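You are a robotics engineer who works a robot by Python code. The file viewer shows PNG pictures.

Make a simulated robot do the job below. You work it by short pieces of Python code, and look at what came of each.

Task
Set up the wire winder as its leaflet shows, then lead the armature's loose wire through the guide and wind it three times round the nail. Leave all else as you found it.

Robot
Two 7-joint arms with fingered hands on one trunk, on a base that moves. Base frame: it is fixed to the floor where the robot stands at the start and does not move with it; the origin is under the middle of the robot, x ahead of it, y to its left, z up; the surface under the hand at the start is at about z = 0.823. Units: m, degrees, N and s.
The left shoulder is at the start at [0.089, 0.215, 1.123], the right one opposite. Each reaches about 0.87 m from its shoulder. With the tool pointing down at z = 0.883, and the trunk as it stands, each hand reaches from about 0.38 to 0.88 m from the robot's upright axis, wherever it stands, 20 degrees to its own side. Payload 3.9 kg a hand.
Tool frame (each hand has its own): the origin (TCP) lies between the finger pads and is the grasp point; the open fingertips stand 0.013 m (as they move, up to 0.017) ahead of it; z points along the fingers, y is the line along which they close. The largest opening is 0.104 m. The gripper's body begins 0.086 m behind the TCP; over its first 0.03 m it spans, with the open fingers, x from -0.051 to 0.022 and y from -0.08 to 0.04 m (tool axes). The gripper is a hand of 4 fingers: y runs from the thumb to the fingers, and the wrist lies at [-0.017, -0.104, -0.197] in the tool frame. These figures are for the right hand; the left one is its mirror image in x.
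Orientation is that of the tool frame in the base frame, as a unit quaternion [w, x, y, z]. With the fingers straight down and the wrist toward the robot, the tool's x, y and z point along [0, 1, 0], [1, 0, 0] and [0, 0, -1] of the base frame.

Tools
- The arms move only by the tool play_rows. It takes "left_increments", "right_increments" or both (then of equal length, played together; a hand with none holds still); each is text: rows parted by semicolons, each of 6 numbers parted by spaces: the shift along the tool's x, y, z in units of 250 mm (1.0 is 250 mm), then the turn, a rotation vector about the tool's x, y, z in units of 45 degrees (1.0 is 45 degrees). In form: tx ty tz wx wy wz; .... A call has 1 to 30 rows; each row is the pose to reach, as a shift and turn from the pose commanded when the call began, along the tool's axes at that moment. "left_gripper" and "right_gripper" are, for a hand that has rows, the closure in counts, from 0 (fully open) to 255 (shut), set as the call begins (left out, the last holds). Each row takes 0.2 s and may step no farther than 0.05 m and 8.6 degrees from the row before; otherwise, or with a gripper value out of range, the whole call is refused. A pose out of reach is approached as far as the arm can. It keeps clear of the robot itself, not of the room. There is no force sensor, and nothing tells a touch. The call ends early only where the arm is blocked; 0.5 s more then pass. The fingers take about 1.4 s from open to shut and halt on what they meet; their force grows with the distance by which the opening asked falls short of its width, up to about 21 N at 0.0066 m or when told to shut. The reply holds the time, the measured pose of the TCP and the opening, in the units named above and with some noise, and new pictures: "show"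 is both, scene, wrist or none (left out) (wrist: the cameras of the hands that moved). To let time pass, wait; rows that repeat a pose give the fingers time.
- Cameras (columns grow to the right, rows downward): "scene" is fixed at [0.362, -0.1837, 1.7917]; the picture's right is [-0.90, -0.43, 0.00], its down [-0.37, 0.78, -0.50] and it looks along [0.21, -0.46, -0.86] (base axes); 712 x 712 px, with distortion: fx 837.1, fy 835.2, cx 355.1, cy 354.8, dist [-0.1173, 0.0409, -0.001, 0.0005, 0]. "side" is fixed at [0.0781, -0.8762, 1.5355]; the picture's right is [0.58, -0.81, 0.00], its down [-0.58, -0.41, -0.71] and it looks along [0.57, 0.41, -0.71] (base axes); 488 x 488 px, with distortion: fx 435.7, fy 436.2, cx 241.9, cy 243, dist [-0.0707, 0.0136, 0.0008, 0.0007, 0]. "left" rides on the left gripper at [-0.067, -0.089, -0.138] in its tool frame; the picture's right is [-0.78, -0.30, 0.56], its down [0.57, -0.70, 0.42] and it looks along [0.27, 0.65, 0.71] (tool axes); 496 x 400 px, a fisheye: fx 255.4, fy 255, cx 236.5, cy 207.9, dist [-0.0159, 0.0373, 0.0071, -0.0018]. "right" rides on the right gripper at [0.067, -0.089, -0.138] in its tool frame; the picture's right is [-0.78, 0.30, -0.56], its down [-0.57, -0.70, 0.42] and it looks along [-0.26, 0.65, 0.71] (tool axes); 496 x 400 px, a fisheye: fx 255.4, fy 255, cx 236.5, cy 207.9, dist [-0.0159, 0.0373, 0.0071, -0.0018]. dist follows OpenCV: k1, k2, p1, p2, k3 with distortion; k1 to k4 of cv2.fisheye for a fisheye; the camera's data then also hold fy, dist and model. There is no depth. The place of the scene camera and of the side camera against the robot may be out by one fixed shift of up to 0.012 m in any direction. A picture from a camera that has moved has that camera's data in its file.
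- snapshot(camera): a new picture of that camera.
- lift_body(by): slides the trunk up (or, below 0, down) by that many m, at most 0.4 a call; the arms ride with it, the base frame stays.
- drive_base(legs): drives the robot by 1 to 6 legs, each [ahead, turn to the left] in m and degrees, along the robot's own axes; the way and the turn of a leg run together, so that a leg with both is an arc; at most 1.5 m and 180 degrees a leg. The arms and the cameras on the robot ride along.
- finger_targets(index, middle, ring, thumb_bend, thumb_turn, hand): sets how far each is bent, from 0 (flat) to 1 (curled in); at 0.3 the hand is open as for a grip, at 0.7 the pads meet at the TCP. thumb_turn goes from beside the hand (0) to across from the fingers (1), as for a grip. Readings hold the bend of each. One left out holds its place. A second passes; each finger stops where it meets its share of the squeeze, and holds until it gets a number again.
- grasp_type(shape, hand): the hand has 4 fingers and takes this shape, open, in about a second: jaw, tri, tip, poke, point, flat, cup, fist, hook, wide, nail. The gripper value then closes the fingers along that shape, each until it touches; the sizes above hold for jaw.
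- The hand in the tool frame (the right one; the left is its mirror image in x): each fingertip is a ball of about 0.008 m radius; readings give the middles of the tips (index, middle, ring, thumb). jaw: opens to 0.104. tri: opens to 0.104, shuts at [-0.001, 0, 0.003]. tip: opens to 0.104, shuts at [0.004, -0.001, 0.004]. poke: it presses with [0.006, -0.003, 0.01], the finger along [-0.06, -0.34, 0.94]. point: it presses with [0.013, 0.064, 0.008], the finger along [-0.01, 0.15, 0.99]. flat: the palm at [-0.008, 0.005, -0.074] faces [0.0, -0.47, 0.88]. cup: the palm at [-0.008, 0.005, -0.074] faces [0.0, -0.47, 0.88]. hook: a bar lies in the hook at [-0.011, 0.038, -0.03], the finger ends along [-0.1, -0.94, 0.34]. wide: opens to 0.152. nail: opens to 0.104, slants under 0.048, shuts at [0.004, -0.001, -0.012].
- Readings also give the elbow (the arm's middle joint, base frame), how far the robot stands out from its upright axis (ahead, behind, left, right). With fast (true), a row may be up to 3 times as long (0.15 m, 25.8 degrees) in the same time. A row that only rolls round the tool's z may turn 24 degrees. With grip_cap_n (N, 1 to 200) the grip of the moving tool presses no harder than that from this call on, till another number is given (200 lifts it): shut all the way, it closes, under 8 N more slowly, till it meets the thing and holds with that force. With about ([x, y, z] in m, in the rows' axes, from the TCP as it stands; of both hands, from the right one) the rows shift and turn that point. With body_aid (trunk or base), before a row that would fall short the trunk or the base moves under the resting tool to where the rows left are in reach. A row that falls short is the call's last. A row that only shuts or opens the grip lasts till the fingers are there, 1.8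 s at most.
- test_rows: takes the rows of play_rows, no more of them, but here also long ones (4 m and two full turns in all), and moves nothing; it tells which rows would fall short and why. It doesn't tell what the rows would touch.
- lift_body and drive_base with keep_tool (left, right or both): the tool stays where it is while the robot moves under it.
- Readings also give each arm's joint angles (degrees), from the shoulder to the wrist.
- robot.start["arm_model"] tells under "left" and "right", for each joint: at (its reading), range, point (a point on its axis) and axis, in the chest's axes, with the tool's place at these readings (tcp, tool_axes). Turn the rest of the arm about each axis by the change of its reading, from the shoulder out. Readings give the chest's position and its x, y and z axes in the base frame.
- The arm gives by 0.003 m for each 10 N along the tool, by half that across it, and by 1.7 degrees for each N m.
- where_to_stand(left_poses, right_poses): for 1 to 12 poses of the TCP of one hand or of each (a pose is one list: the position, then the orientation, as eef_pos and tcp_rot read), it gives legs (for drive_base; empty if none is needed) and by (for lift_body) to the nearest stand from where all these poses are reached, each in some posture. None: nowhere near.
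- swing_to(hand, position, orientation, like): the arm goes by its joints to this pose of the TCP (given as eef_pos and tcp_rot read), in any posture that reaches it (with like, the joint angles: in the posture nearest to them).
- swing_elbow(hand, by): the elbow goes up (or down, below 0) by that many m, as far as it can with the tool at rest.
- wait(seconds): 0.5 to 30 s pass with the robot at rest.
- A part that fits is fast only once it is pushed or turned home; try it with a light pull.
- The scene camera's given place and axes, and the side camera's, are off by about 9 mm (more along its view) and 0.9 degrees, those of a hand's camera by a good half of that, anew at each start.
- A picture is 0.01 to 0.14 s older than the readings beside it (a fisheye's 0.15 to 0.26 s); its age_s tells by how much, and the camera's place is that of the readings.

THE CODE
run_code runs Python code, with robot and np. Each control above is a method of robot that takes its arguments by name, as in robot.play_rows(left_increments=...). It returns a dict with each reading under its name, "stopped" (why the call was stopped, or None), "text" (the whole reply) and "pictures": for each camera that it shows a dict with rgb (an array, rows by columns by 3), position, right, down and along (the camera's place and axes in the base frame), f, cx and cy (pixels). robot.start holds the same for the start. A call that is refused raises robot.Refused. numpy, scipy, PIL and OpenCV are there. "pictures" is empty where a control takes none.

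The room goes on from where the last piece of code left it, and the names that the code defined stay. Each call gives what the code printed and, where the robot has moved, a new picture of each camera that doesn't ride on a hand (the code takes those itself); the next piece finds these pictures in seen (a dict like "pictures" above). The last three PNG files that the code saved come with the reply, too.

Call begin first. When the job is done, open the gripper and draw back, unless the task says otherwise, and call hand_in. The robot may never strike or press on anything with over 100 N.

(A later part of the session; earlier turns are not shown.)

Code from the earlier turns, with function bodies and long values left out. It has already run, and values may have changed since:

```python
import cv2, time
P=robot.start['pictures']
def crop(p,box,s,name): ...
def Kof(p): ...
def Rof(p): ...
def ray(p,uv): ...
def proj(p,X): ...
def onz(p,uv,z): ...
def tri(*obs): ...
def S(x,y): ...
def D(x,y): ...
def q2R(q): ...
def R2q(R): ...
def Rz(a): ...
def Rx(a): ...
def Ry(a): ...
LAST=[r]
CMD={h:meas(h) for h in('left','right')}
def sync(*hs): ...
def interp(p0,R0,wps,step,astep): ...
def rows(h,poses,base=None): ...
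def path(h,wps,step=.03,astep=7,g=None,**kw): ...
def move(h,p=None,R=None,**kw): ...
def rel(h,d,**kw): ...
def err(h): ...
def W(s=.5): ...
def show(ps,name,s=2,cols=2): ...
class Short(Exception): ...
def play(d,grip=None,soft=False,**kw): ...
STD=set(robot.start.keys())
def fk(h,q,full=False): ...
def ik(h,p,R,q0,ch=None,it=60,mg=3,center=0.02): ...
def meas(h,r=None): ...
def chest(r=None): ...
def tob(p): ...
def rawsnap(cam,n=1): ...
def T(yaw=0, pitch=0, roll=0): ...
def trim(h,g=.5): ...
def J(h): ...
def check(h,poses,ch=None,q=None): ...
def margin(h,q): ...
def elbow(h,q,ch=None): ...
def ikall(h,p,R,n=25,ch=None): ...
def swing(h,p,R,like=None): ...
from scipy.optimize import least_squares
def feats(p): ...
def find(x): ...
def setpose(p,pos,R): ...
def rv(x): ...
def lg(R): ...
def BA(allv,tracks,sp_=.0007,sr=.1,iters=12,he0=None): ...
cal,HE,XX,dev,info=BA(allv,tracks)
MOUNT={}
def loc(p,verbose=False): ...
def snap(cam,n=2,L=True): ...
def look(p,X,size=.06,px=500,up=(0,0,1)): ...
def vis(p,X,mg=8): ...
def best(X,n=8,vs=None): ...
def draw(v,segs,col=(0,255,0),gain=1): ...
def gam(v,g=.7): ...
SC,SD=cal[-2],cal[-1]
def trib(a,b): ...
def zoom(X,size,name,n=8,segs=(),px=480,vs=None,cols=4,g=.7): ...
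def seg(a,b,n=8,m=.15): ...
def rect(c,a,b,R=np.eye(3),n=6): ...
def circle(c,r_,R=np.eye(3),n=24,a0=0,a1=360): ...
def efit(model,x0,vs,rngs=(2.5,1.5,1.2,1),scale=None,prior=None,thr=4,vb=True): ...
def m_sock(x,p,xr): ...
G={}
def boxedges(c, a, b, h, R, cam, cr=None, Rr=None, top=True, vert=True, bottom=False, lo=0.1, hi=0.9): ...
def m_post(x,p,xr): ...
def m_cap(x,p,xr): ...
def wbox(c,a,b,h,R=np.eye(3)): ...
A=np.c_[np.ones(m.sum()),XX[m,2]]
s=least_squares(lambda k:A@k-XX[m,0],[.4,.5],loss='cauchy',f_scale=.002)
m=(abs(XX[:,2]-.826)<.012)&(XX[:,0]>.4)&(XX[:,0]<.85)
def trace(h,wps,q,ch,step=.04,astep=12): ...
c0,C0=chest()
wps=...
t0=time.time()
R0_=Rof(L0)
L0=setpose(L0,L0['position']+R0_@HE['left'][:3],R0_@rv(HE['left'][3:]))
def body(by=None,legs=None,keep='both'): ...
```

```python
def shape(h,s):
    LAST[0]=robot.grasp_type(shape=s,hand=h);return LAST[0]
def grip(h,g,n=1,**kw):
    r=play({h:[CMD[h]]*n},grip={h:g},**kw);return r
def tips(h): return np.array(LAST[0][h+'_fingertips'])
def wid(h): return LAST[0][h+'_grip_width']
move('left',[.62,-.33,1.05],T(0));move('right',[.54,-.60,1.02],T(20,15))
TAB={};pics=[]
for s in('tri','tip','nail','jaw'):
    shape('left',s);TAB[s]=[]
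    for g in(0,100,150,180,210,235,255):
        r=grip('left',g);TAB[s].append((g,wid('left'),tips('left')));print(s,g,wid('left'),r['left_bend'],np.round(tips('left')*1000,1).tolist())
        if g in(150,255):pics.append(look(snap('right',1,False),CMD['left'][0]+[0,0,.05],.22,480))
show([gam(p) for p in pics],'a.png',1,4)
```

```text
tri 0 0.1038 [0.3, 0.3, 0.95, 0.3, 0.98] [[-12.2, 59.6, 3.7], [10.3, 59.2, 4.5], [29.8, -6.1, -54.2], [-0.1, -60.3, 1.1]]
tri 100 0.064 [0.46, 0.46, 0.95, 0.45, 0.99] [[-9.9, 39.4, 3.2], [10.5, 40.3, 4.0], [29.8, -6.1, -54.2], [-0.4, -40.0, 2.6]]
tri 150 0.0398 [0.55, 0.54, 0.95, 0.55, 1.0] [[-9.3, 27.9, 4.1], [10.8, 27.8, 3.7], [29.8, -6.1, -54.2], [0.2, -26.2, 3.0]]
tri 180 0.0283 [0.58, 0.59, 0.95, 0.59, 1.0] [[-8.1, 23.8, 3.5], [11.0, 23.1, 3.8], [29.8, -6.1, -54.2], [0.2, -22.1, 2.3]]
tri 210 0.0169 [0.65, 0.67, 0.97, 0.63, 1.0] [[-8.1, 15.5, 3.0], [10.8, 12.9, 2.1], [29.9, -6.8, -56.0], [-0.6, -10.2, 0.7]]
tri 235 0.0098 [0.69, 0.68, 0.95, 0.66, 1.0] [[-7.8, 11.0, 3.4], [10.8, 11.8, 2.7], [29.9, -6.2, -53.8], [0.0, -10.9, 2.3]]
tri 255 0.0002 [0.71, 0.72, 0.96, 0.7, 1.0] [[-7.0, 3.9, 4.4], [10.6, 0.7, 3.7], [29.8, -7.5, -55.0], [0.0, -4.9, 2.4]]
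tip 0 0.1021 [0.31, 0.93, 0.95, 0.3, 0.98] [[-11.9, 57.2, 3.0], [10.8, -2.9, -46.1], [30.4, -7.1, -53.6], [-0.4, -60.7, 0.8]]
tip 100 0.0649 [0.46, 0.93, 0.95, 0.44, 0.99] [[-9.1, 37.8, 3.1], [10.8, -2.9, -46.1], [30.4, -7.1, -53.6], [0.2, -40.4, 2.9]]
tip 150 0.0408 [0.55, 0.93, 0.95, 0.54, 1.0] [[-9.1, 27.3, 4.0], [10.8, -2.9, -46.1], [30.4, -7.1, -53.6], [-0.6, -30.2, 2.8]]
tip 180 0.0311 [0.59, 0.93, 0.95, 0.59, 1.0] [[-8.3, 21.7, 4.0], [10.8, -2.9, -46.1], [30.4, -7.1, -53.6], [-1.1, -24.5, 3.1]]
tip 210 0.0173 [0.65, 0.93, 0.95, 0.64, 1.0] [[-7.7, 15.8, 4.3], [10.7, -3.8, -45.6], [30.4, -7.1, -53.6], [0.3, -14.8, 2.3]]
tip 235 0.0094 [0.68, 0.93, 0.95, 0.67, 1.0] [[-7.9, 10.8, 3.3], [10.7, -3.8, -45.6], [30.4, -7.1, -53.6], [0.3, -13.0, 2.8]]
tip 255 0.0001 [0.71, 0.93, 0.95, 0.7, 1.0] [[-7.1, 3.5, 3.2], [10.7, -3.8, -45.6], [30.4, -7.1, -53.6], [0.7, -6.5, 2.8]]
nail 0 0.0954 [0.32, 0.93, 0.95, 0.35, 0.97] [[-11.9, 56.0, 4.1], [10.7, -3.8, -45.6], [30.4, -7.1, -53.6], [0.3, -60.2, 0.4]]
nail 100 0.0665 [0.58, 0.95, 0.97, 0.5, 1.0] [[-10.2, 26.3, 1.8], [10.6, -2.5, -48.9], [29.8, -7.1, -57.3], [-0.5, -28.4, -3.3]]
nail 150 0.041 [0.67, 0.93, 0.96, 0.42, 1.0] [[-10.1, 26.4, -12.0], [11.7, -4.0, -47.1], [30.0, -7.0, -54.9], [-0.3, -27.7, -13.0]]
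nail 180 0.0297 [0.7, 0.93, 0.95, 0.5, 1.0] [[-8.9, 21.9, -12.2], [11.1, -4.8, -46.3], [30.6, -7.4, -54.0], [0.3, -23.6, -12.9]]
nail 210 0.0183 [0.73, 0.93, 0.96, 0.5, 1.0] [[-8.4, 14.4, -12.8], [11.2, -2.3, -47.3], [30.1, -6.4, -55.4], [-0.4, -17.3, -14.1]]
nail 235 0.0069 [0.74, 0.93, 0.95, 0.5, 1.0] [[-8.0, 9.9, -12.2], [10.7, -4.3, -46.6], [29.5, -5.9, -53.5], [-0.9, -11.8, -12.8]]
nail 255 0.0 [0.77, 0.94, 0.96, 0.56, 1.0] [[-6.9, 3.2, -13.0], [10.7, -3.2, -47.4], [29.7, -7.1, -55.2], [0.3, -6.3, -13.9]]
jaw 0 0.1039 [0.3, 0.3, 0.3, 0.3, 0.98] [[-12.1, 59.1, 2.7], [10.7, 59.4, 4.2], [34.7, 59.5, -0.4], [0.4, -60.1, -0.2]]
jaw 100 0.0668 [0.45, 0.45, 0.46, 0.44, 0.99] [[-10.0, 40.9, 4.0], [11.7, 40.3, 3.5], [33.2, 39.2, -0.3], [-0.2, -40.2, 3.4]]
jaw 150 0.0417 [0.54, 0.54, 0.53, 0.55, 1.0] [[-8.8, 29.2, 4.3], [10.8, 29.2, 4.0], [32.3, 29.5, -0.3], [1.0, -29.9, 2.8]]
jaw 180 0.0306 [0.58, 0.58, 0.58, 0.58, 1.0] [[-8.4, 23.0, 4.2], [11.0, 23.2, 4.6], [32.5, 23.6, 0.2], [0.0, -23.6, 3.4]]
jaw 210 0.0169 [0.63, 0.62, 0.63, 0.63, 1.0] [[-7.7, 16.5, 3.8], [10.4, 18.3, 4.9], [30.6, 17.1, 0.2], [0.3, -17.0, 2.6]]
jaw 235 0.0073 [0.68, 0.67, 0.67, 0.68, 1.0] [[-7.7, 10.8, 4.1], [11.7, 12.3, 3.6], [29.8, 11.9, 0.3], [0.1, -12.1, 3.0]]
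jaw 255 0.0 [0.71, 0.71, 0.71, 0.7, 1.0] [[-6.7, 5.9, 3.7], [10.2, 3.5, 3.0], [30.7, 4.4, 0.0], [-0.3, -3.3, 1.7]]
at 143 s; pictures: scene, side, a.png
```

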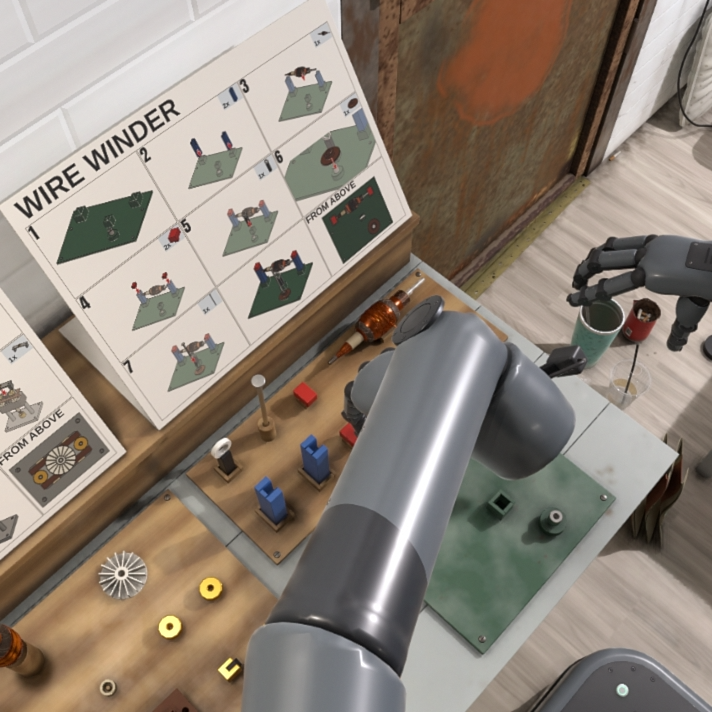

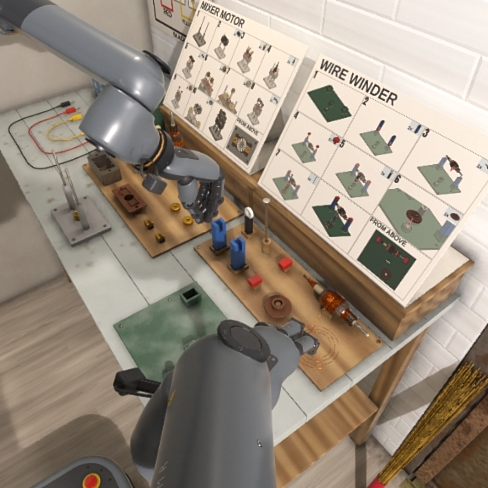

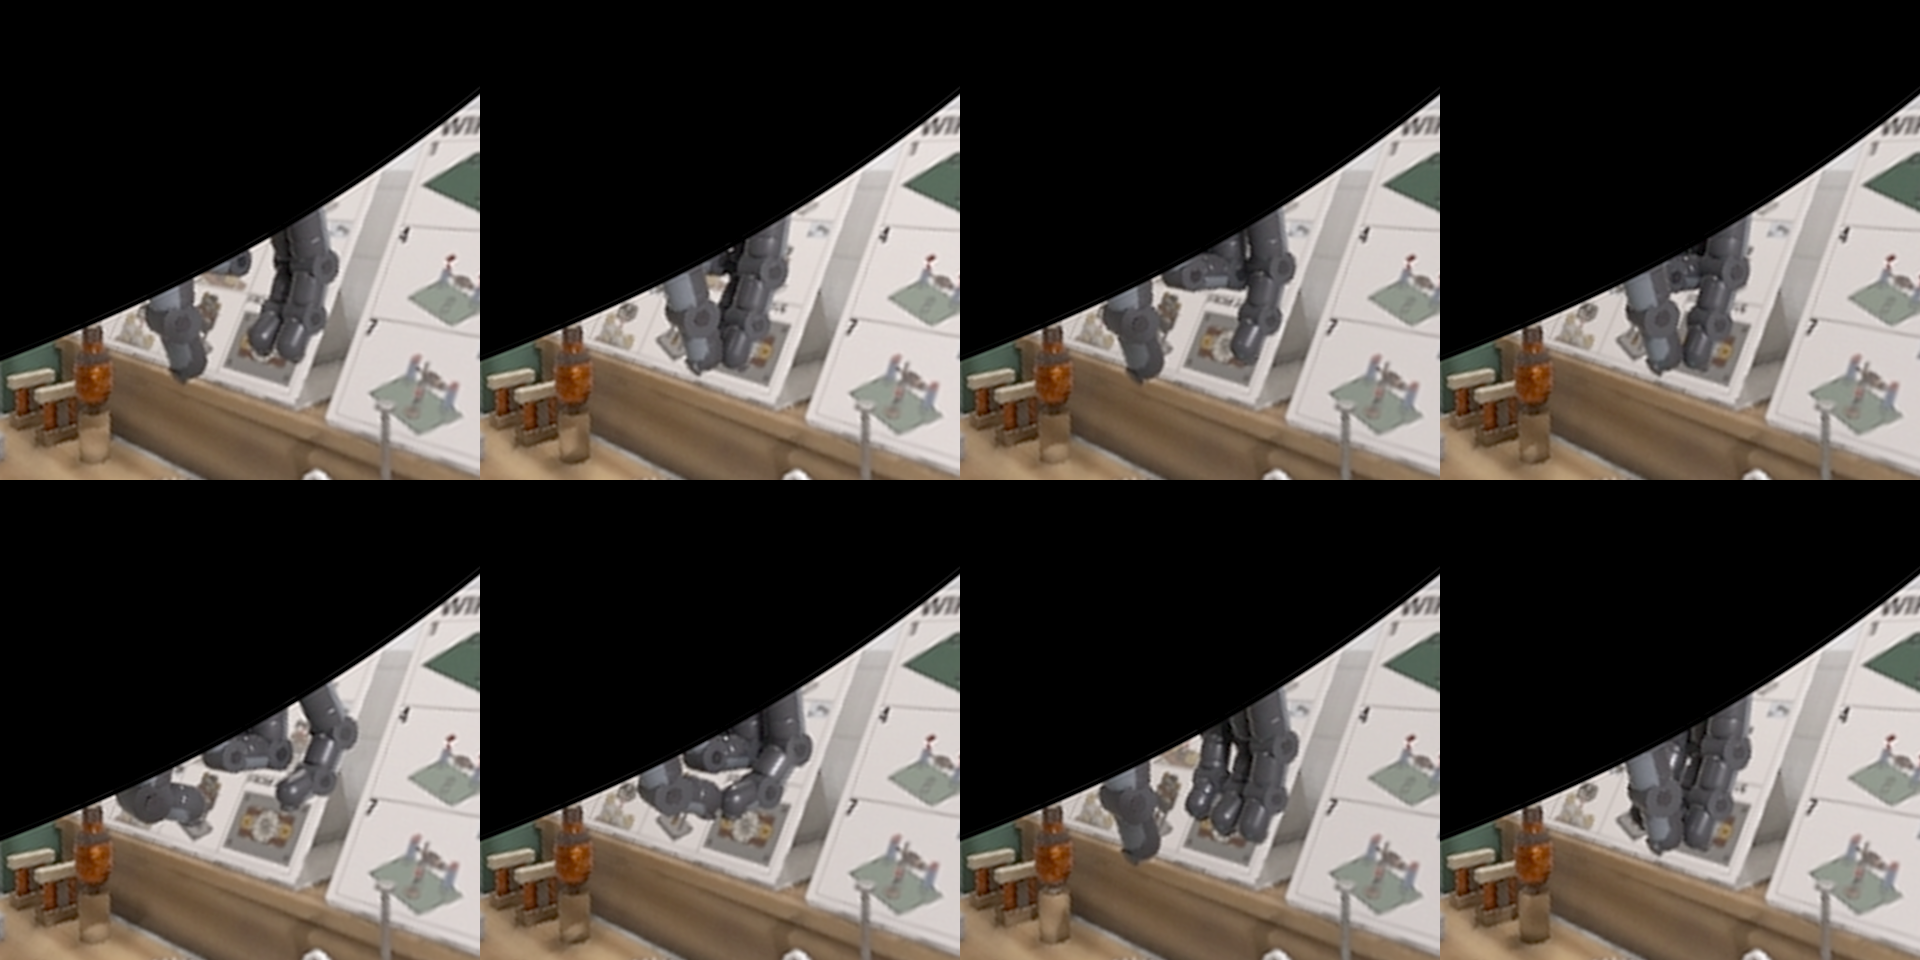

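```python
shape('left','tri')
move('right',[.52,-.72,1.05],T(0))
move('left',[.58,-.28,1.22],T(0))
print(J('left'))
for q in ikall('left',[.58,-.28,1.2],T(-20),n=20):print(np.round(q))
wps=[([.58,-.28,1.2],T(-20)),([.711,-.2255,1.0],T(-90)),([.711,-.2255,.897],T(-90)),([.586,-.309,.96],T(-90)),([.586,-.309,.897],T(-90)),([.65,-.3,1.0],T(0)),([.711,-.295,.98],T(90)),([.711,-.295,.897],T(90)),([.711,-.295,.96],T(90)),([.62,-.42,.97],T(0)),([.586,-.483,.96],T(-90)),([.586,-.483,.897],T(-90))]
q,e=ik('left',*wps[0],[70,60,-70,100,75,-70,40]);print(q,e)
for a,b in zip(wps,wps[1:]):
    q,mm,me=trace('left',[a,b],q,chest());print(np.round(q),round(mm),round(me*1e3,1),elbow('left',q))
```

```text
[97.1, 80.9, -77.4, 120.0, -101.5, 72.1, -115.2]
[  61.   77.  -42.  119. -104.   72. -143.]
[ -42.  139.   49.  112.  -75.   39. -147.]
[ 46.  67. -33. 138.  61. -84.  52.]
[ 112.   88. -105.  141.   70.  -51.   65.]
[ 68.0521  83.2235 -57.5972 139.7096  67.7336 -66.9223  59.4626] 7.564597119785808e-05
[ 54.  47. -48.  73. 102. -74. -65.] 9 0.1 [ 0.3916 -0.0207  1.2343]
[ 49.  35. -45.  57.  94. -71. -76.] 42 0.0 [ 0.3922 -0.0629  1.1863]
[ 37.  52. -48. 107.  86. -63. -43.] 37 0.0 [0.3295 0.0167 1.187 ]
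[ 35.  48. -52. 100.  83. -58. -49.] 40 0.0 [0.326  0.0024 1.165 ]
[ 33.  43. -51. 113.  19. -79.  65.] 29 0.0 [ 0.326  -0.016   1.1462]
[  75.   23.  -85.   67.   65. -105.  150.] 8 0.1 [ 0.4512 -0.1598  1.2642]
[ 69.  14. -89.  52.  61. -96. 148.] 15 0.1 [ 0.4376 -0.1949  1.2216]
[  76.   22.  -90.   65.   68. -101.  151.] 14 0.1 [ 0.4522 -0.1678  1.2661]
[ 61.  37. -85. 108.  26. -77.  95.] 18 0.1 [ 0.4159 -0.0724  1.2226]
[ 61.  35. -73.  97.  82. -48. -23.] 35 0.0 [ 0.4204 -0.0837  1.2224]
[ 53.  29. -71.  89.  77. -48. -29.] 51 0.0 [ 0.4028 -0.1004  1.1778]
at 148 s; pictures: scene, side
```

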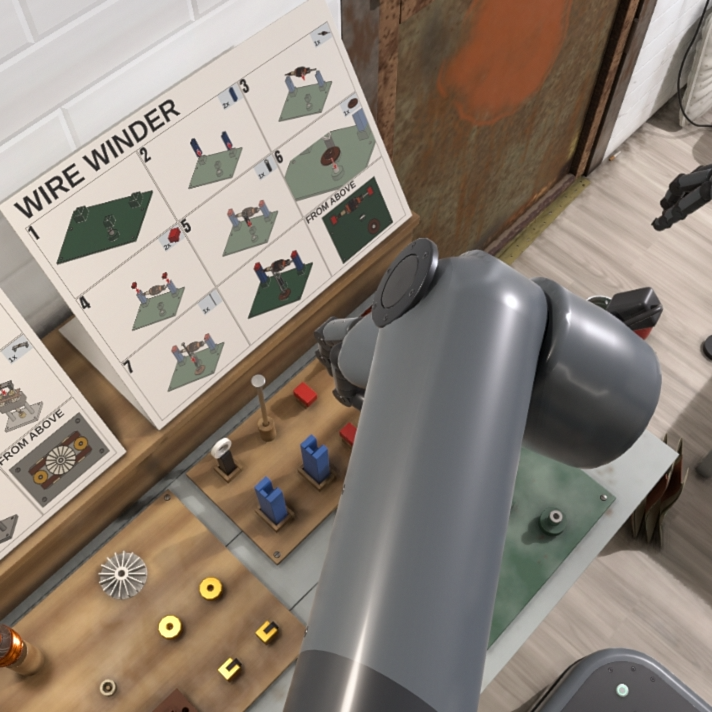

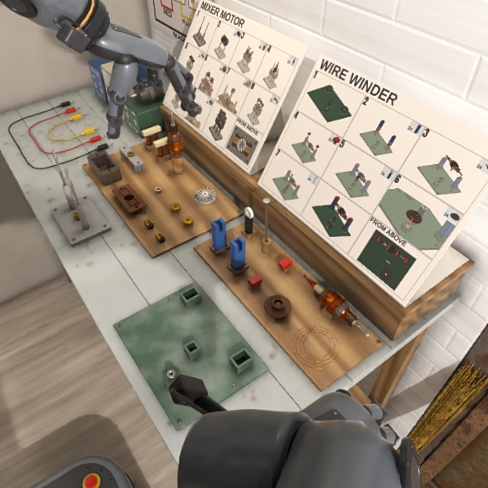

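```python
r=swing('left',[.60,-.26,1.2],T(-30),[60,75,-50,130,70,-70,40]);print(J('left'),err('left'))
path('left',[([.68,-.2255,1.06],T(-90)),([.7103,-.2255,.96],T(-90))],g=140);W(.5)
print(J('left'),err('left'),wid('left'))
pl=snap('left');print(pl['nloc'],(pl['tool'][0]-CMD['left'][0])*1e3,np.degrees(lg(pl['tool'][1]@CMD['left'][1].T)))
show([pl],'a.png',2)
```

```text
[55.7, 81.4, -43.9, 133.8, 74.4, -64.9, 40.0] (array([ 0.3,  0.8, -0.7]), array([-0.32,  0.03,  0.22]))
[53.4, 44.3, -50.7, 68.1, 101.8, -70.3, -68.6] (array([ 1.1, -0.8, -1.8]), array([ 0.23,  0.04, -0.  ])) 0.0456
35 [-0.2884 -0.5777 -0.2025] [0.2572 0.0136 0.0439]
at 159 s; pictures: scene, side, a.png
```

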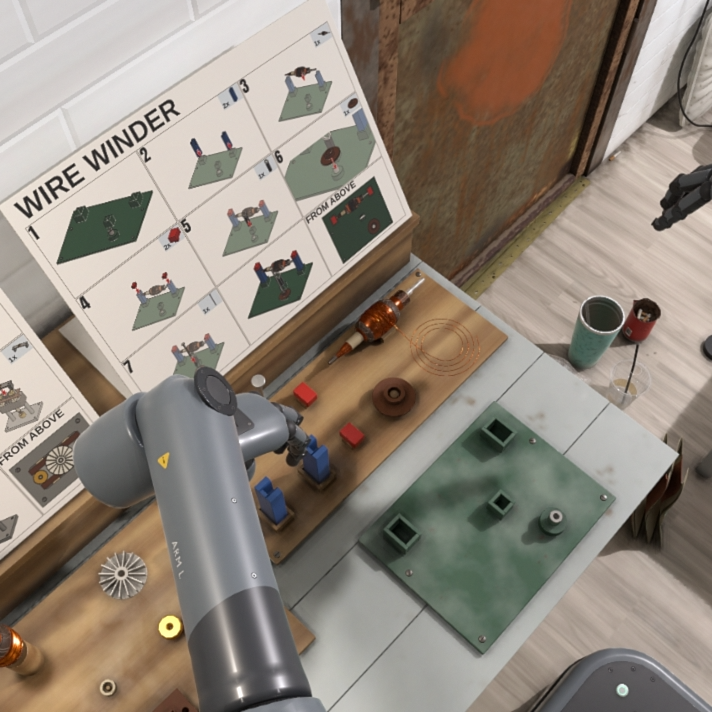

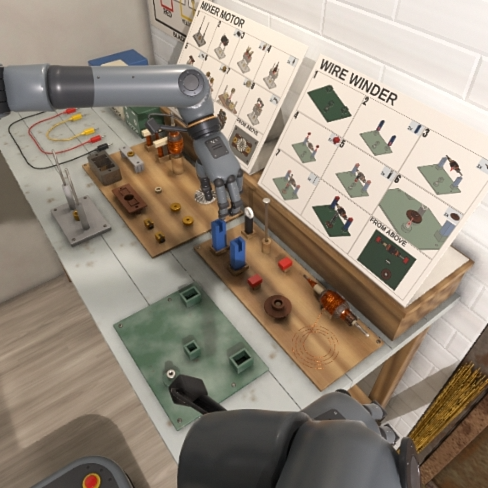

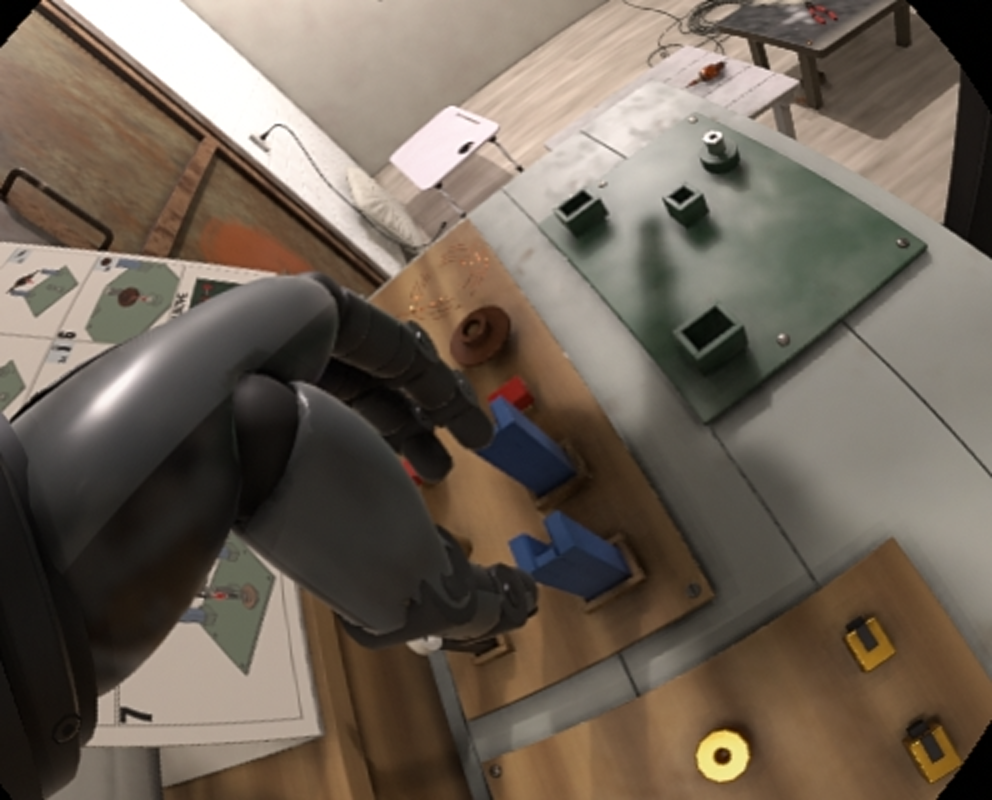

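```python
grip('left',168)
move('left',[.7103,-.2255,.880],step=.015);W(.5)
pl=snap('left');print(pl['nloc'],(pl['tool'][0]-CMD['left'][0])*1e3,err('left'),wid('left'))
r=grip('left',255,n=3,grip_cap_n=10);W(.5);print(wid('left'),tips('left')*1e3)
pl2=snap('left')
show([pl,pl2],'a.png',2)
```

```text
23 [-0.3539  0.0671  0.2819] (array([ 0.7, -0.3, -0.6]), array([ 0.23,  0.04, -0.  ])) 0.0362
0.0131 [[ -8.3  13.1   4.8]
 [ 10.8  14.1   4.4]
 [ 30.1  -6.2 -63.2]
 [  0.6 -16.    3.7]]
at 164 s; pictures: scene, side, a.png
```

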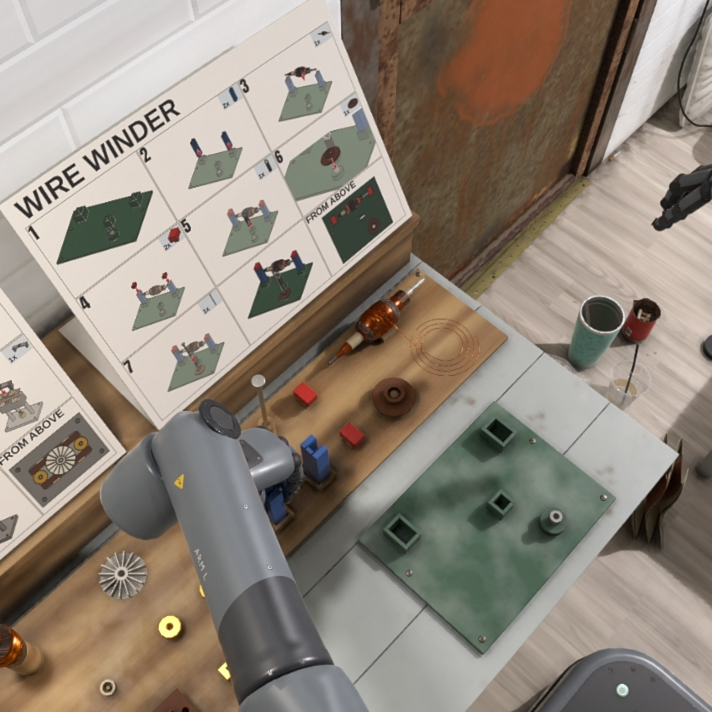

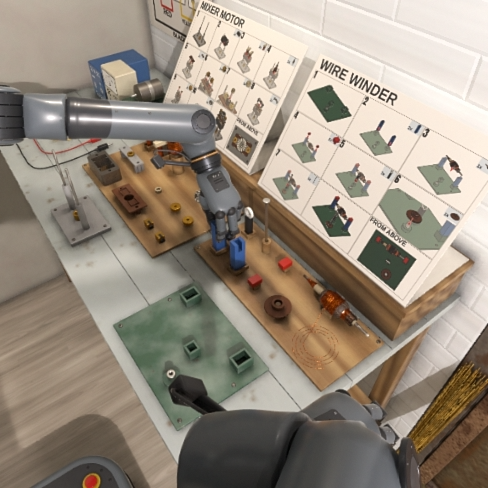

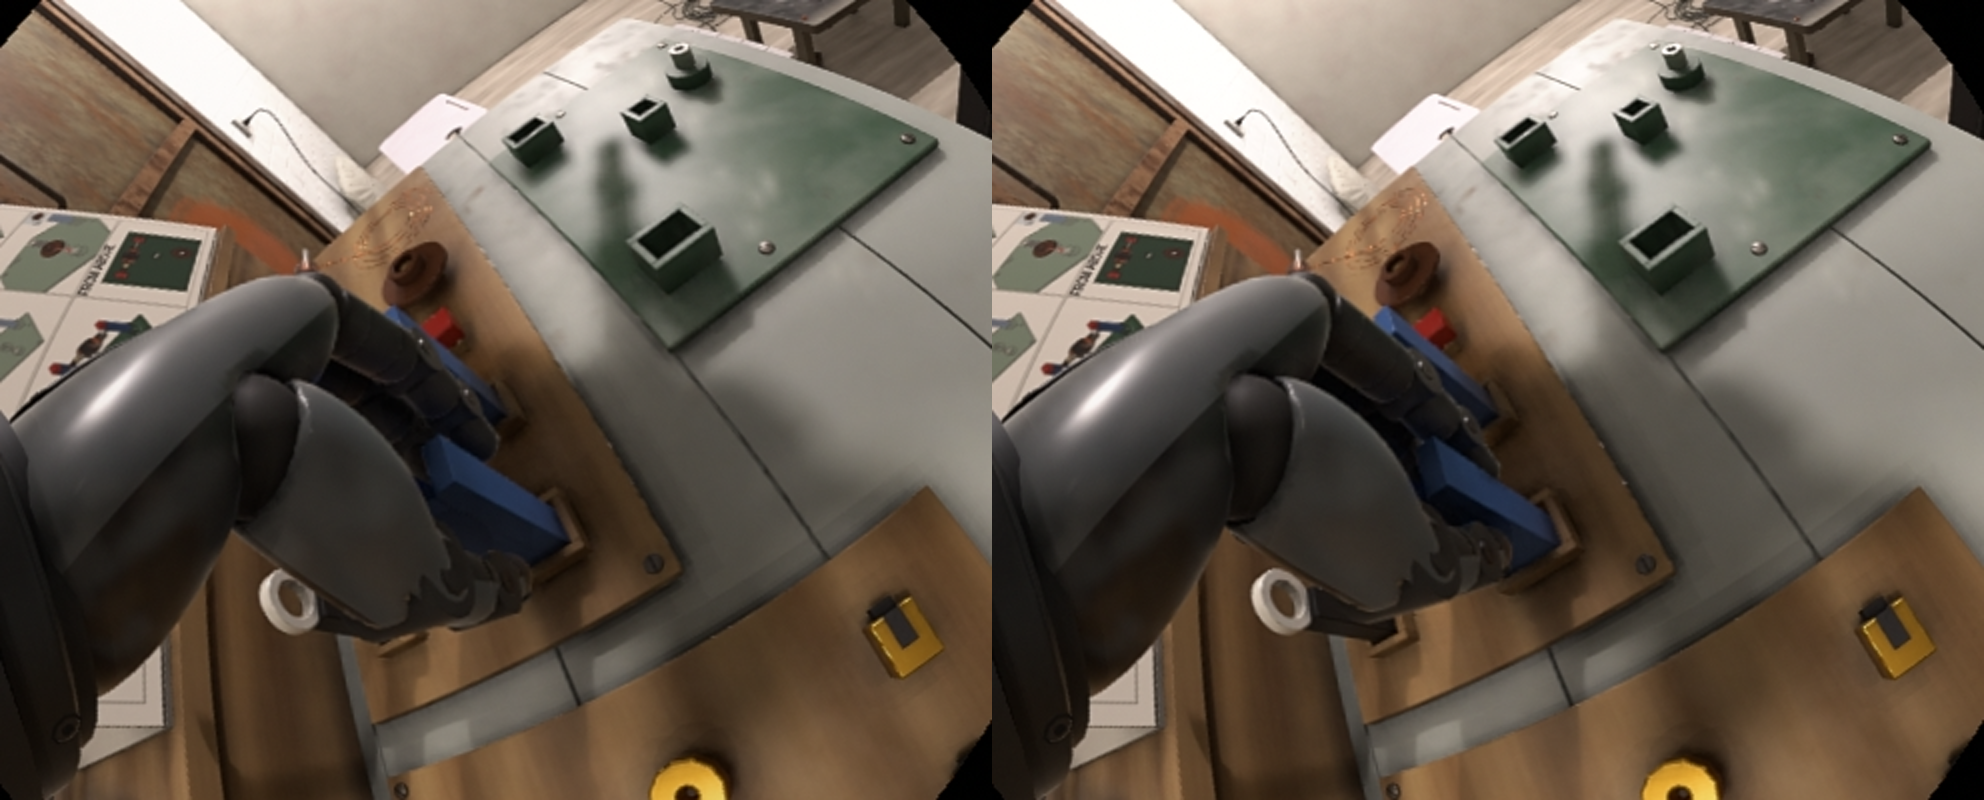

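```python
rel('left',[0,0,.02],step=.007);rel('left',[0,0,.04])
path('left',[([.63,-.25,.94],T(-90)),([.5854,-.3087,.925],T(-90))]);move('left',[.5854,-.3087,.906],step=.01)
print(wid('left'),J('left'))
def campose(h,cam,R): return np.array(cam)-R@MOUNT[h][0]
def predict(h,p,R,X):
    q=setpose(dict(P[h]),p+R@MOUNT[h][0],R@MOUNT[h][1]);return proj(q,X)
for cam,R in[([.47,-.46,1.0],T(10,30)),([.50,-.47,.99],T(20,30)),([.45,-.42,.99],T(-10,30)),([.52,-.49,.99],T(30,30))]:
    p=campose('right',cam,R);print(p,predict('right',p,R,[[.586,-.309,.847],[.586,-.309,.92]]),check('right',[(p,R)]))
```

```text
0.0133 [40.5, 51.9, -58.6, 101.3, 88.4, -53.5, -47.2]
[ 0.6286 -0.5017  0.9249] [[-15.3134 184.4304]
 [  6.5616 101.9984]] [(array([  -5.,   28.,  -16.,  107., -161.,   28., -169.]), np.float64(36.5))]
[ 0.6634 -0.4835  0.9149] [[-12.3439 181.1798]
 [ 12.436   93.8266]] [(array([   5.,   29.,  -23.,   98., -161.,   24., -169.]), np.float64(3.0))]
[ 0.5848 -0.5134  0.9149] [[-43.0425 182.353 ]
 [-23.4007  86.4846]] [(array([ 103.,   11., -140.,  108., -151.,   83.,  -16.]), np.float64(0.0))]
[ 0.6833 -0.4749  0.9149] [[ -3.1615 175.1399]
 [ 22.9226  92.0105]] [(array([  25.,   46.,  -44.,   91., -156.,   15., -151.]), np.float64(0.0))]
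at 169 s; pictures: scene, side
```

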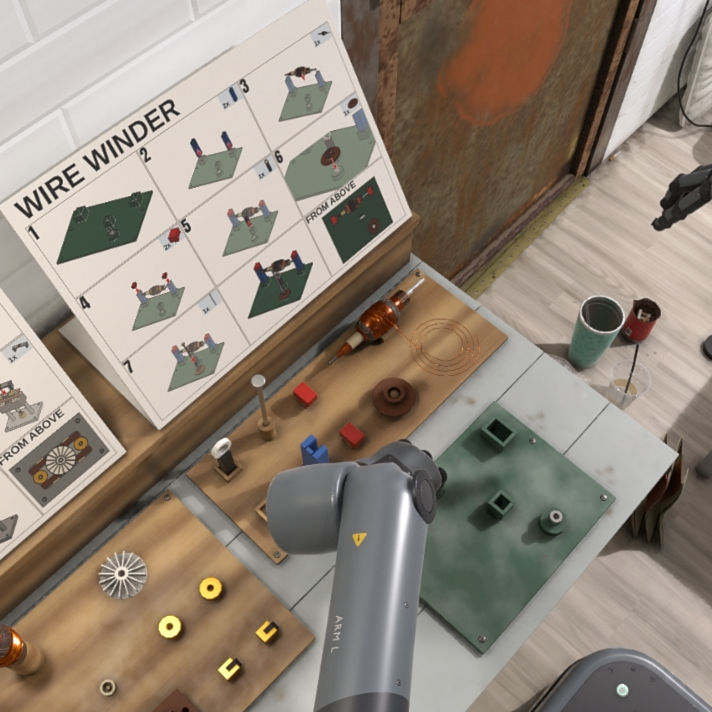

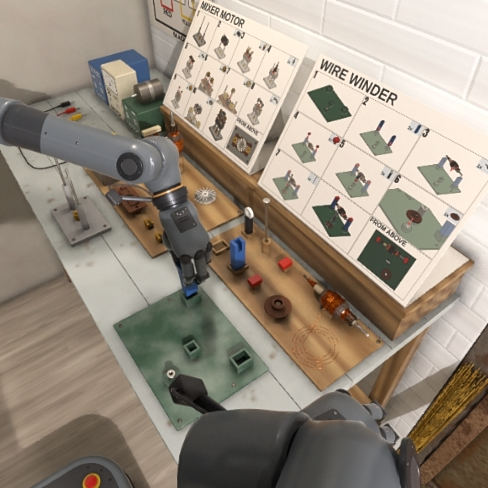

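```python
move('right',[.56,-.68,1.2],T(10))
r=swing('right',[.60,-.62,1.2],T(30),[56,81,-44,133,74,-65,40]);print(J('right'),err('right'))
for cam,R in[([.50,-.49,1.03],T(35,20)),([.47,-.47,1.03],T(25,20)),([.52,-.52,1.03],T(45,20)),([.52,-.54,1.02],T(45,20,-20))]:
    p=campose('right',cam,R);print(p,predict('right',p,R,[[.586,-.309,.847],[.586,-.309,.92]]),check('right',[(p,R)]))
```

```text
[46.1, 94.4, -36.4, 132.0, 85.5, -56.4, 26.5] (array([ 0.2, -2.2, -0.8]), array([-0.21,  0.08, -0.29]))
[ 0.6488 -0.4695  0.9302] [[ 53.4341 177.5154]
 [ 74.6095 114.5314]] [(array([ 22.,  47., -56., 105.,   8., -28.,  44.]), np.float64(0.0))]
[ 0.6201 -0.4757  0.9302] [[ 54.2333 179.1717]
 [ 75.5372 116.1163]] [(array([ 16.,  47., -56., 110.,  -9., -37.,  61.]), np.float64(0.0))]
[ 0.663  -0.474   0.9302] [[ 63.7924 166.5811]
 [ 86.3515 107.062 ]] [(array([ 30.,  51., -60., 102.,  31., -20.,  24.]), np.float64(0.0))]
[ 0.6861 -0.5325  0.9502] [[18.9572 74.1583]
 [60.4069 16.7564]] [(array([ 22.,  51., -53., 103.,   0., -26.,  36.]), np.float64(0.0))]
at 174 s; pictures: scene, side
```

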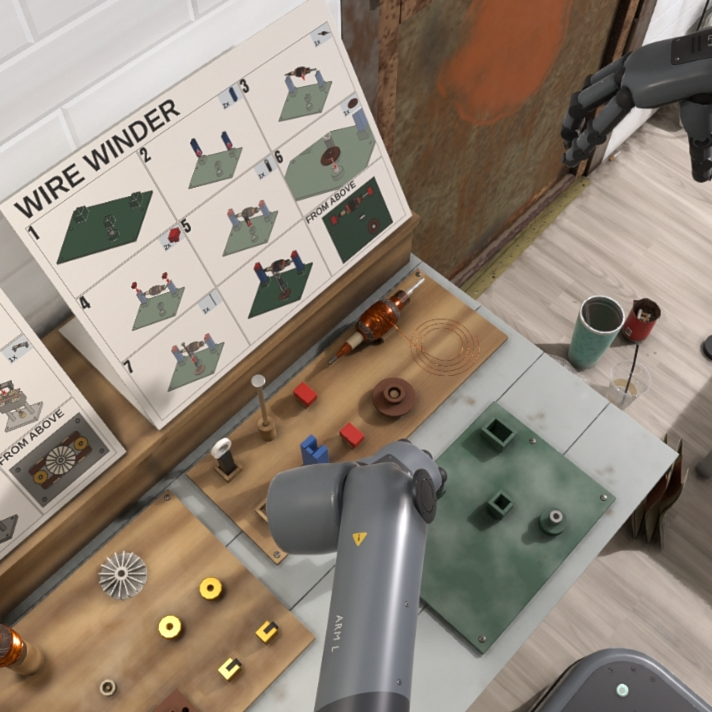

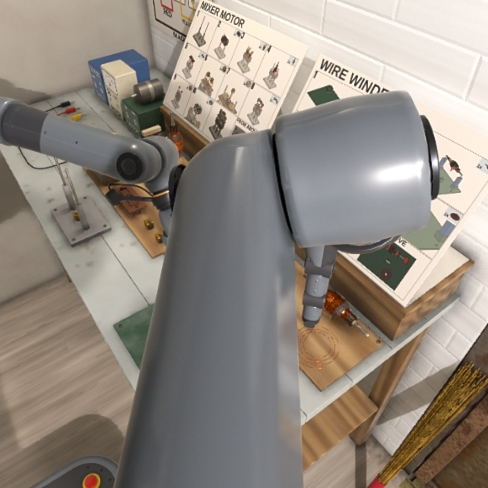

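```python
R_=T(28,15);p=campose('right',[.48,-.48,1.04],R_)
path('right',[(p+[0,-.05,.08],R_),(p,R_)],g=215);W(.5);print(J('right'),err('right'))
mR2=np.full((400,496),255,np.uint8)
cv2.fillPoly(mR2,[np.array([(225,235),(250,190),(290,150),(310,135),(345,142),(400,165),(465,195),(496,185),(496,400),(418,400),(410,345),(365,305),(345,290),(300,328),(250,322),(215,300),(215,265)])],0)
def m_hpost(x,p,xr):
    # x: bottom centre, rotation vector (deg) ; lower 40 mm only
    out=[]
    R=rv(np.radians(x[3:6]));Rr=rv(np.radians(xr[3:6]))
    return boxedges(x[:3]+R[:,2]*.036,.0254,.0176,.036,R,p['position'],xr[:3]+Rr[:,2]*.036,Rr,top=False,bottom=True,lo=.0,hi=.92)
def sockfix(p,n):
    # shift of the socket as seen in this one picture (checks the camera's place)
    g=G[n];x=efit(lambda x,p,xr:rect([x[0],x[1],g[2]],g[3]+.008,g[4]+.008),g[:2],[p],vb=False);return (x-g[:2])*1e3
pl=snap('left',3);pr=snap('right',3);print(pl['nloc'],pr['nloc'])
b0=np.array([.5861,-.3087,.855])
vs=[pl,pr]
segs=wbox(b0+[0,0,.082],.0254,.0176,.082)+wbox(G['sockL'][:3],.0268,.0187,0)
show([draw(gam(look(v,b0+[0,0,.015],.09,640)),segs) for v in vs]+[gam(look(v,b0+[0,0,.015],.09,640)) for v in vs],'a.png',1)
```

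```text
[19.3, 48.4, -55.6, 111.0, 4.4, -39.0, 50.7] (array([-0.4,  0.3, -0.7]), array([-0.03,  0.26, -0.24]))
43 226
at 178 s; pictures: scene, side, a.png
```

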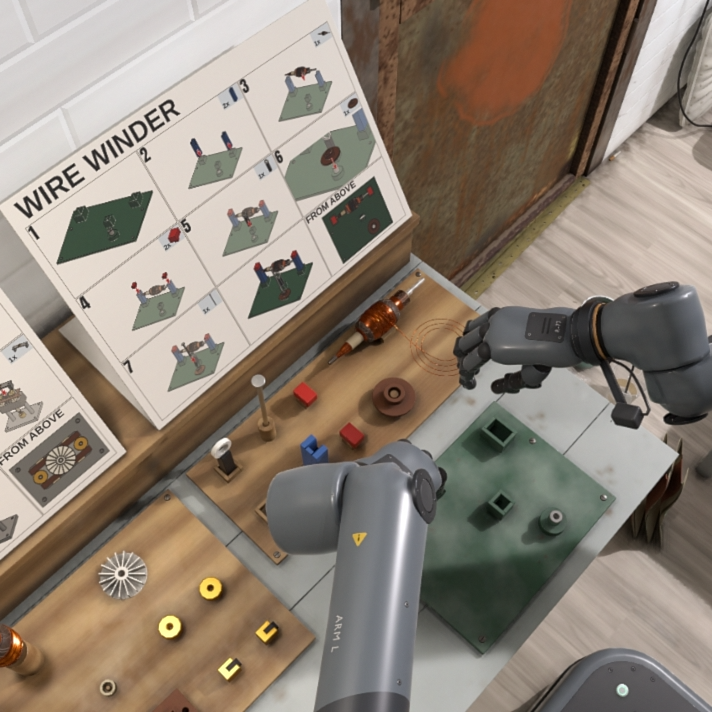

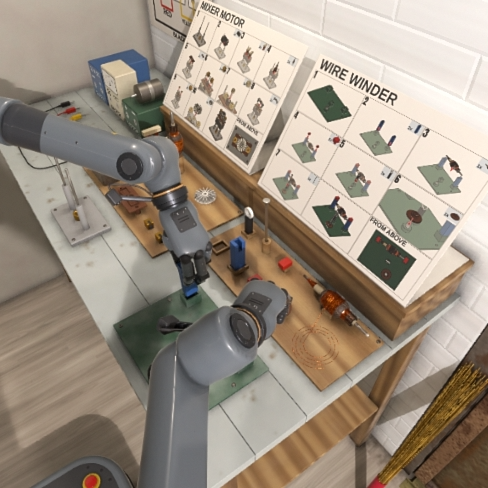

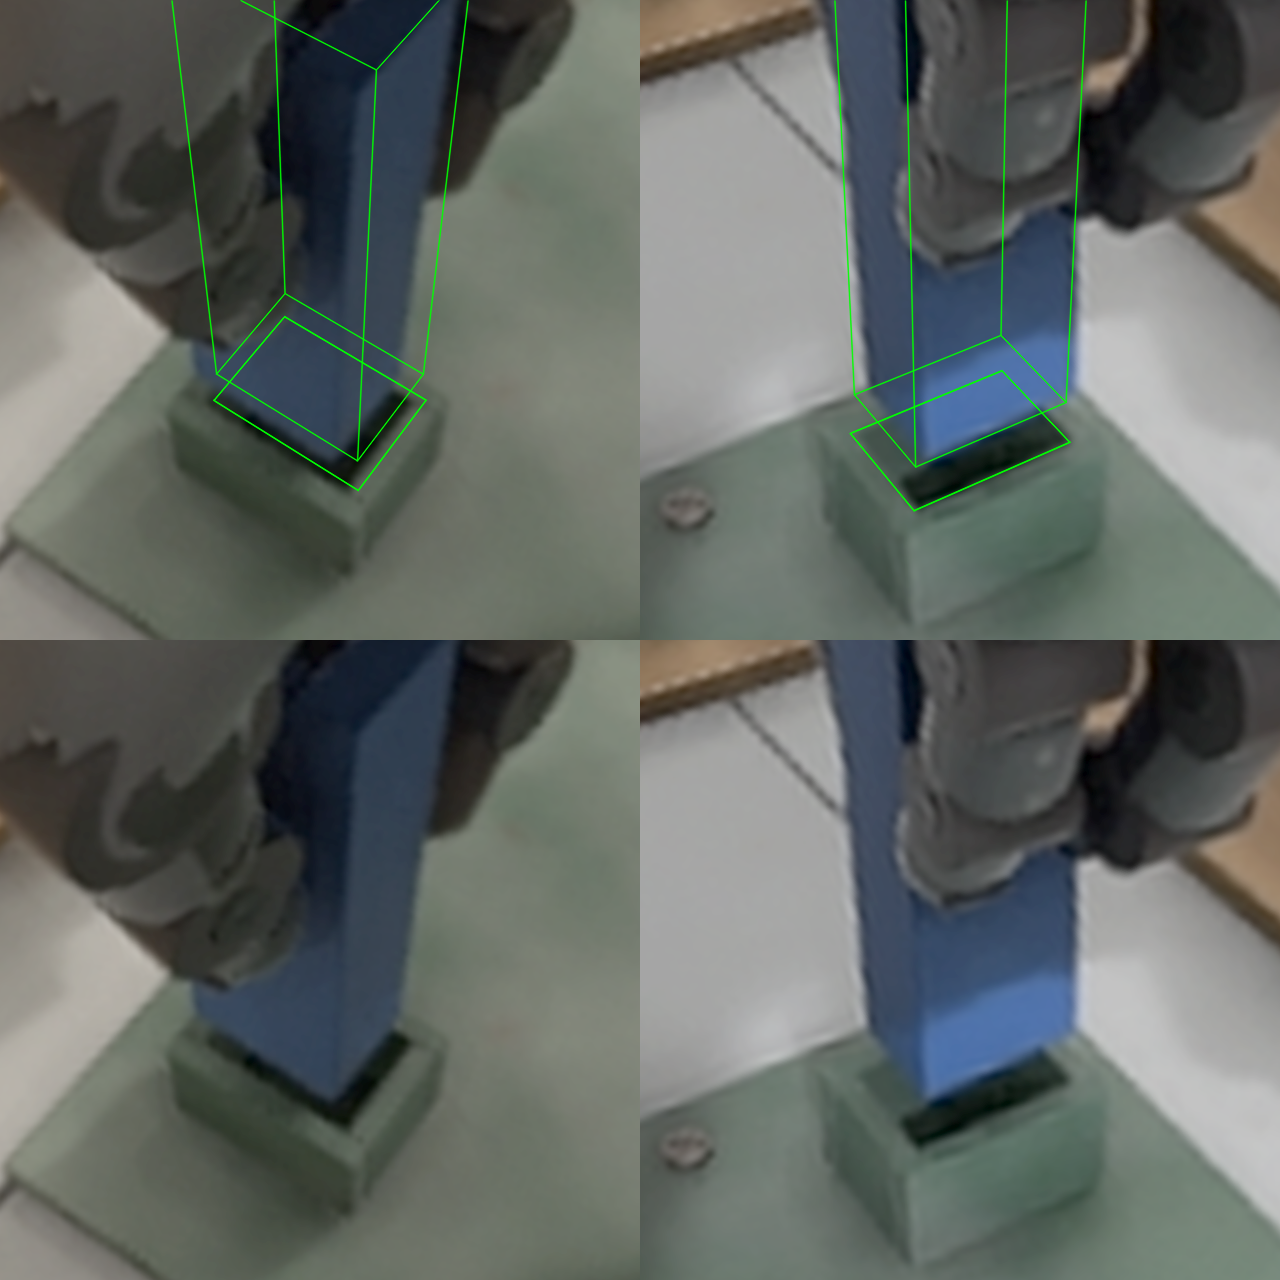

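```python
V=[look(v,b0+[0,0,.015],.09,640) for v in vs]
a2,b2=.0127,.0088
def pfit(obs,x0,prior=None):
    def f(x):
        R=rv(np.radians(x[3:6]));o=np.concatenate([proj(v,x[:3]+R@np.array(c))-uv for v,c,uv in obs])
        return o if prior is None else np.r_[o,(x-x0)/prior]
    s=least_squares(f,x0,x_scale=[1e-3]*3+[1]*3);print('res',np.round(s.fun,1));return s.x
x=pfit([(V[0],(a2,b2,0),(193,378)),(V[0],(-a2,b2,0),(335,463)),(V[0],(-a2,-b2,0),(400,382)),(V[1],(-a2,b2,0),(230,388)),(V[1],(-a2,-b2,0),(286,463)),(V[1],(a2,-b2,0),(436,393)),(V[0],(-a2,b2,.082),(360,90))],np.r_[b0,0,0,0]);print(x)
def m_hpost(x,p,xr,A=.0254,B=.0176,Hh=.078):
    R=rv(np.radians(x[3:6]));Rr=rv(np.radians(xr[3:6]));d=Rr.T@(p['position']-xr[:3]);S4=[(1,1),(-1,1),(-1,-1),(1,-1)]
    fv=[d[1]>B/2,-d[0]>A/2,-d[1]>B/2,d[0]>A/2];C=[np.array([sx*A/2,sy*B/2,0]) for sx,sy in S4];L=[]
    for i in range(4):
        if fv[i]:L.append(seg(C[i],C[(i+1)%4],10))
        if fv[i] or fv[i-1]:
            for z0 in np.arange(.002,Hh-.008,.008):
                s=seg(C[i]+[0,0,z0],C[i]+[0,0,z0+.008],4,.125)
                # keep only where the post's blue is seen just inside
                sin=s*[.7,.7,1]
                u=np.round(proj(p,xr[:3]+np.array([s.mean(0)*[.85,.85,1]])@Rr.T)).astype(int)
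                if 0<=u[0]<p['rgb'].shape[1] and 0<=u[1]<p['rgb'].shape[0]:
                    c=p['rgb'][max(u[1]-1,0):u[1]+2,max(u[0]-1,0):u[0]+2].reshape(-1,3).astype(float)
                    if (c[:,2]>1.45*c[:,0]+3).sum()>=4:L.append(s)
    return [x[:3]+s@R.T for s in L]
nomask=np.full((800,800),255,np.uint8)
for v in vs:v['mask']=nomask
SC6=[1e-3]*3+[1]*3
x=efit(m_hpost,x,vs,scale=SC6,thr=3)
def showfit(x,vs,name='a.png',A=.0254,B=.0176,Hh=.082,extra=(),size=.1):
    R=rv(np.radians(x[3:6]));segs=wbox(x[:3]+R[:,2]*Hh,A,B,Hh,R)+list(extra)
    show([draw(gam(look(v,x[:3]+[0,0,.025],size,640)),segs) for v in vs],name,1,3)
showfit(x,vs,extra=wbox(G['sockL'][:3],.0268,.0187,0))
```

```text
res [ 0.6 -1.6 -2.2  1.9 -1.1 -2.9 -3.6  2.   1.2 -1.6 -0.7  1.6  0.2 -0.1]
[ 0.5891 -0.3069  0.8533  0.1896 -1.572   0.0031]
n 182 med px 0.13 x [ 0.5891 -0.3071  0.8539 -0.975  -2.1496 -0.1313] sd [0.08 0.1  0.17 0.2  0.11 0.35]
at 178 s; pictures: a.png
```

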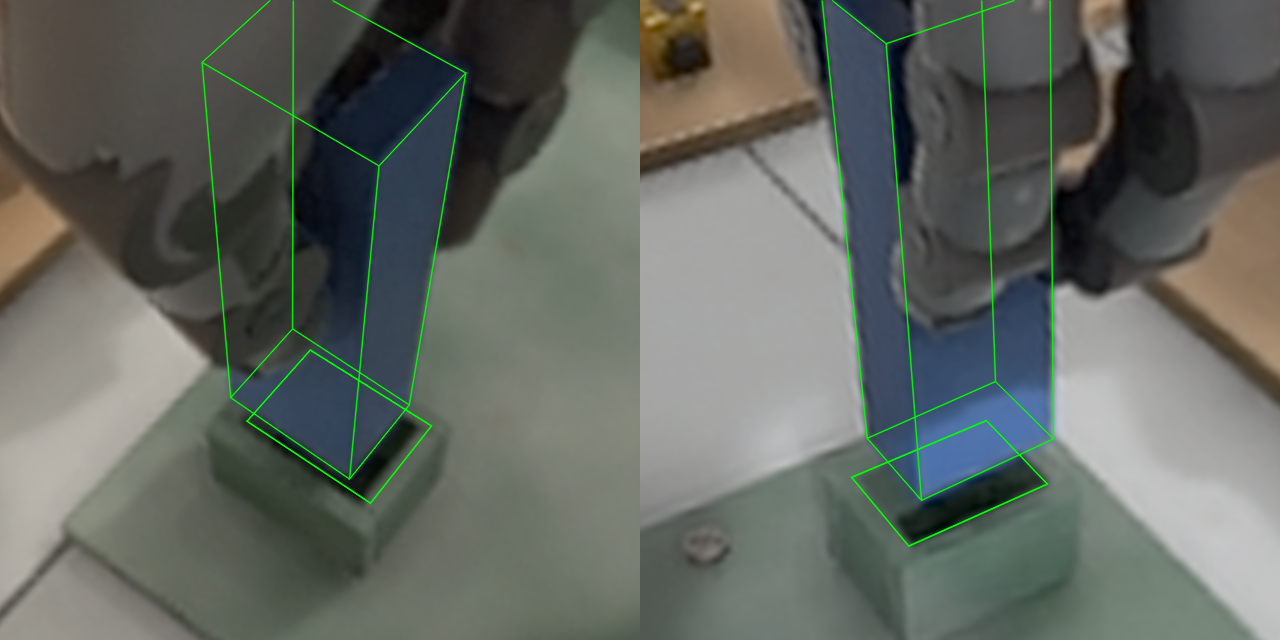

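```python
def align(h,x,tp,tR=np.eye(3),**kw):
    R=rv(np.radians(x[3:6]));dR=tR@R.T;p,Rt=CMD[h]
    return move(h,np.array(tp)+dR@(p-x[:3]),dR@Rt,**kw)
def two(n=2,cams=('left','right')):
    vs=[snap(c,n) for c in cams]
    for v in vs:v['mask']=nomask
    return vs
tgt=np.r_[G['sockL'][:2],.8505]
align('left',x,tgt,Rz(.2));W(.6)
vs=two();x=efit(m_hpost,np.r_[tgt,0,0,.2],vs,scale=SC6,thr=3);print((x[:3]-tgt)*1e3,[sockfix(v,'sockL') for v in vs])
showfit(x,vs,extra=wbox(G['sockL'][:3],.0268,.0187,0)+wbox(G['sockL'][:3],.0348,.0267,0))
```

```text
n 168 med px 0.15 x [ 0.5865 -0.3076  0.8508  1.0624 -0.5485 -1.3324] sd [0.09 0.12 0.22 0.19 0.11 0.29]
[0.4388 1.1305 0.2488] [array([ 0.4623, -1.6056]), array([ 0.2951, -0.2645])]
at 179 s; pictures: scene, side, a.png
```

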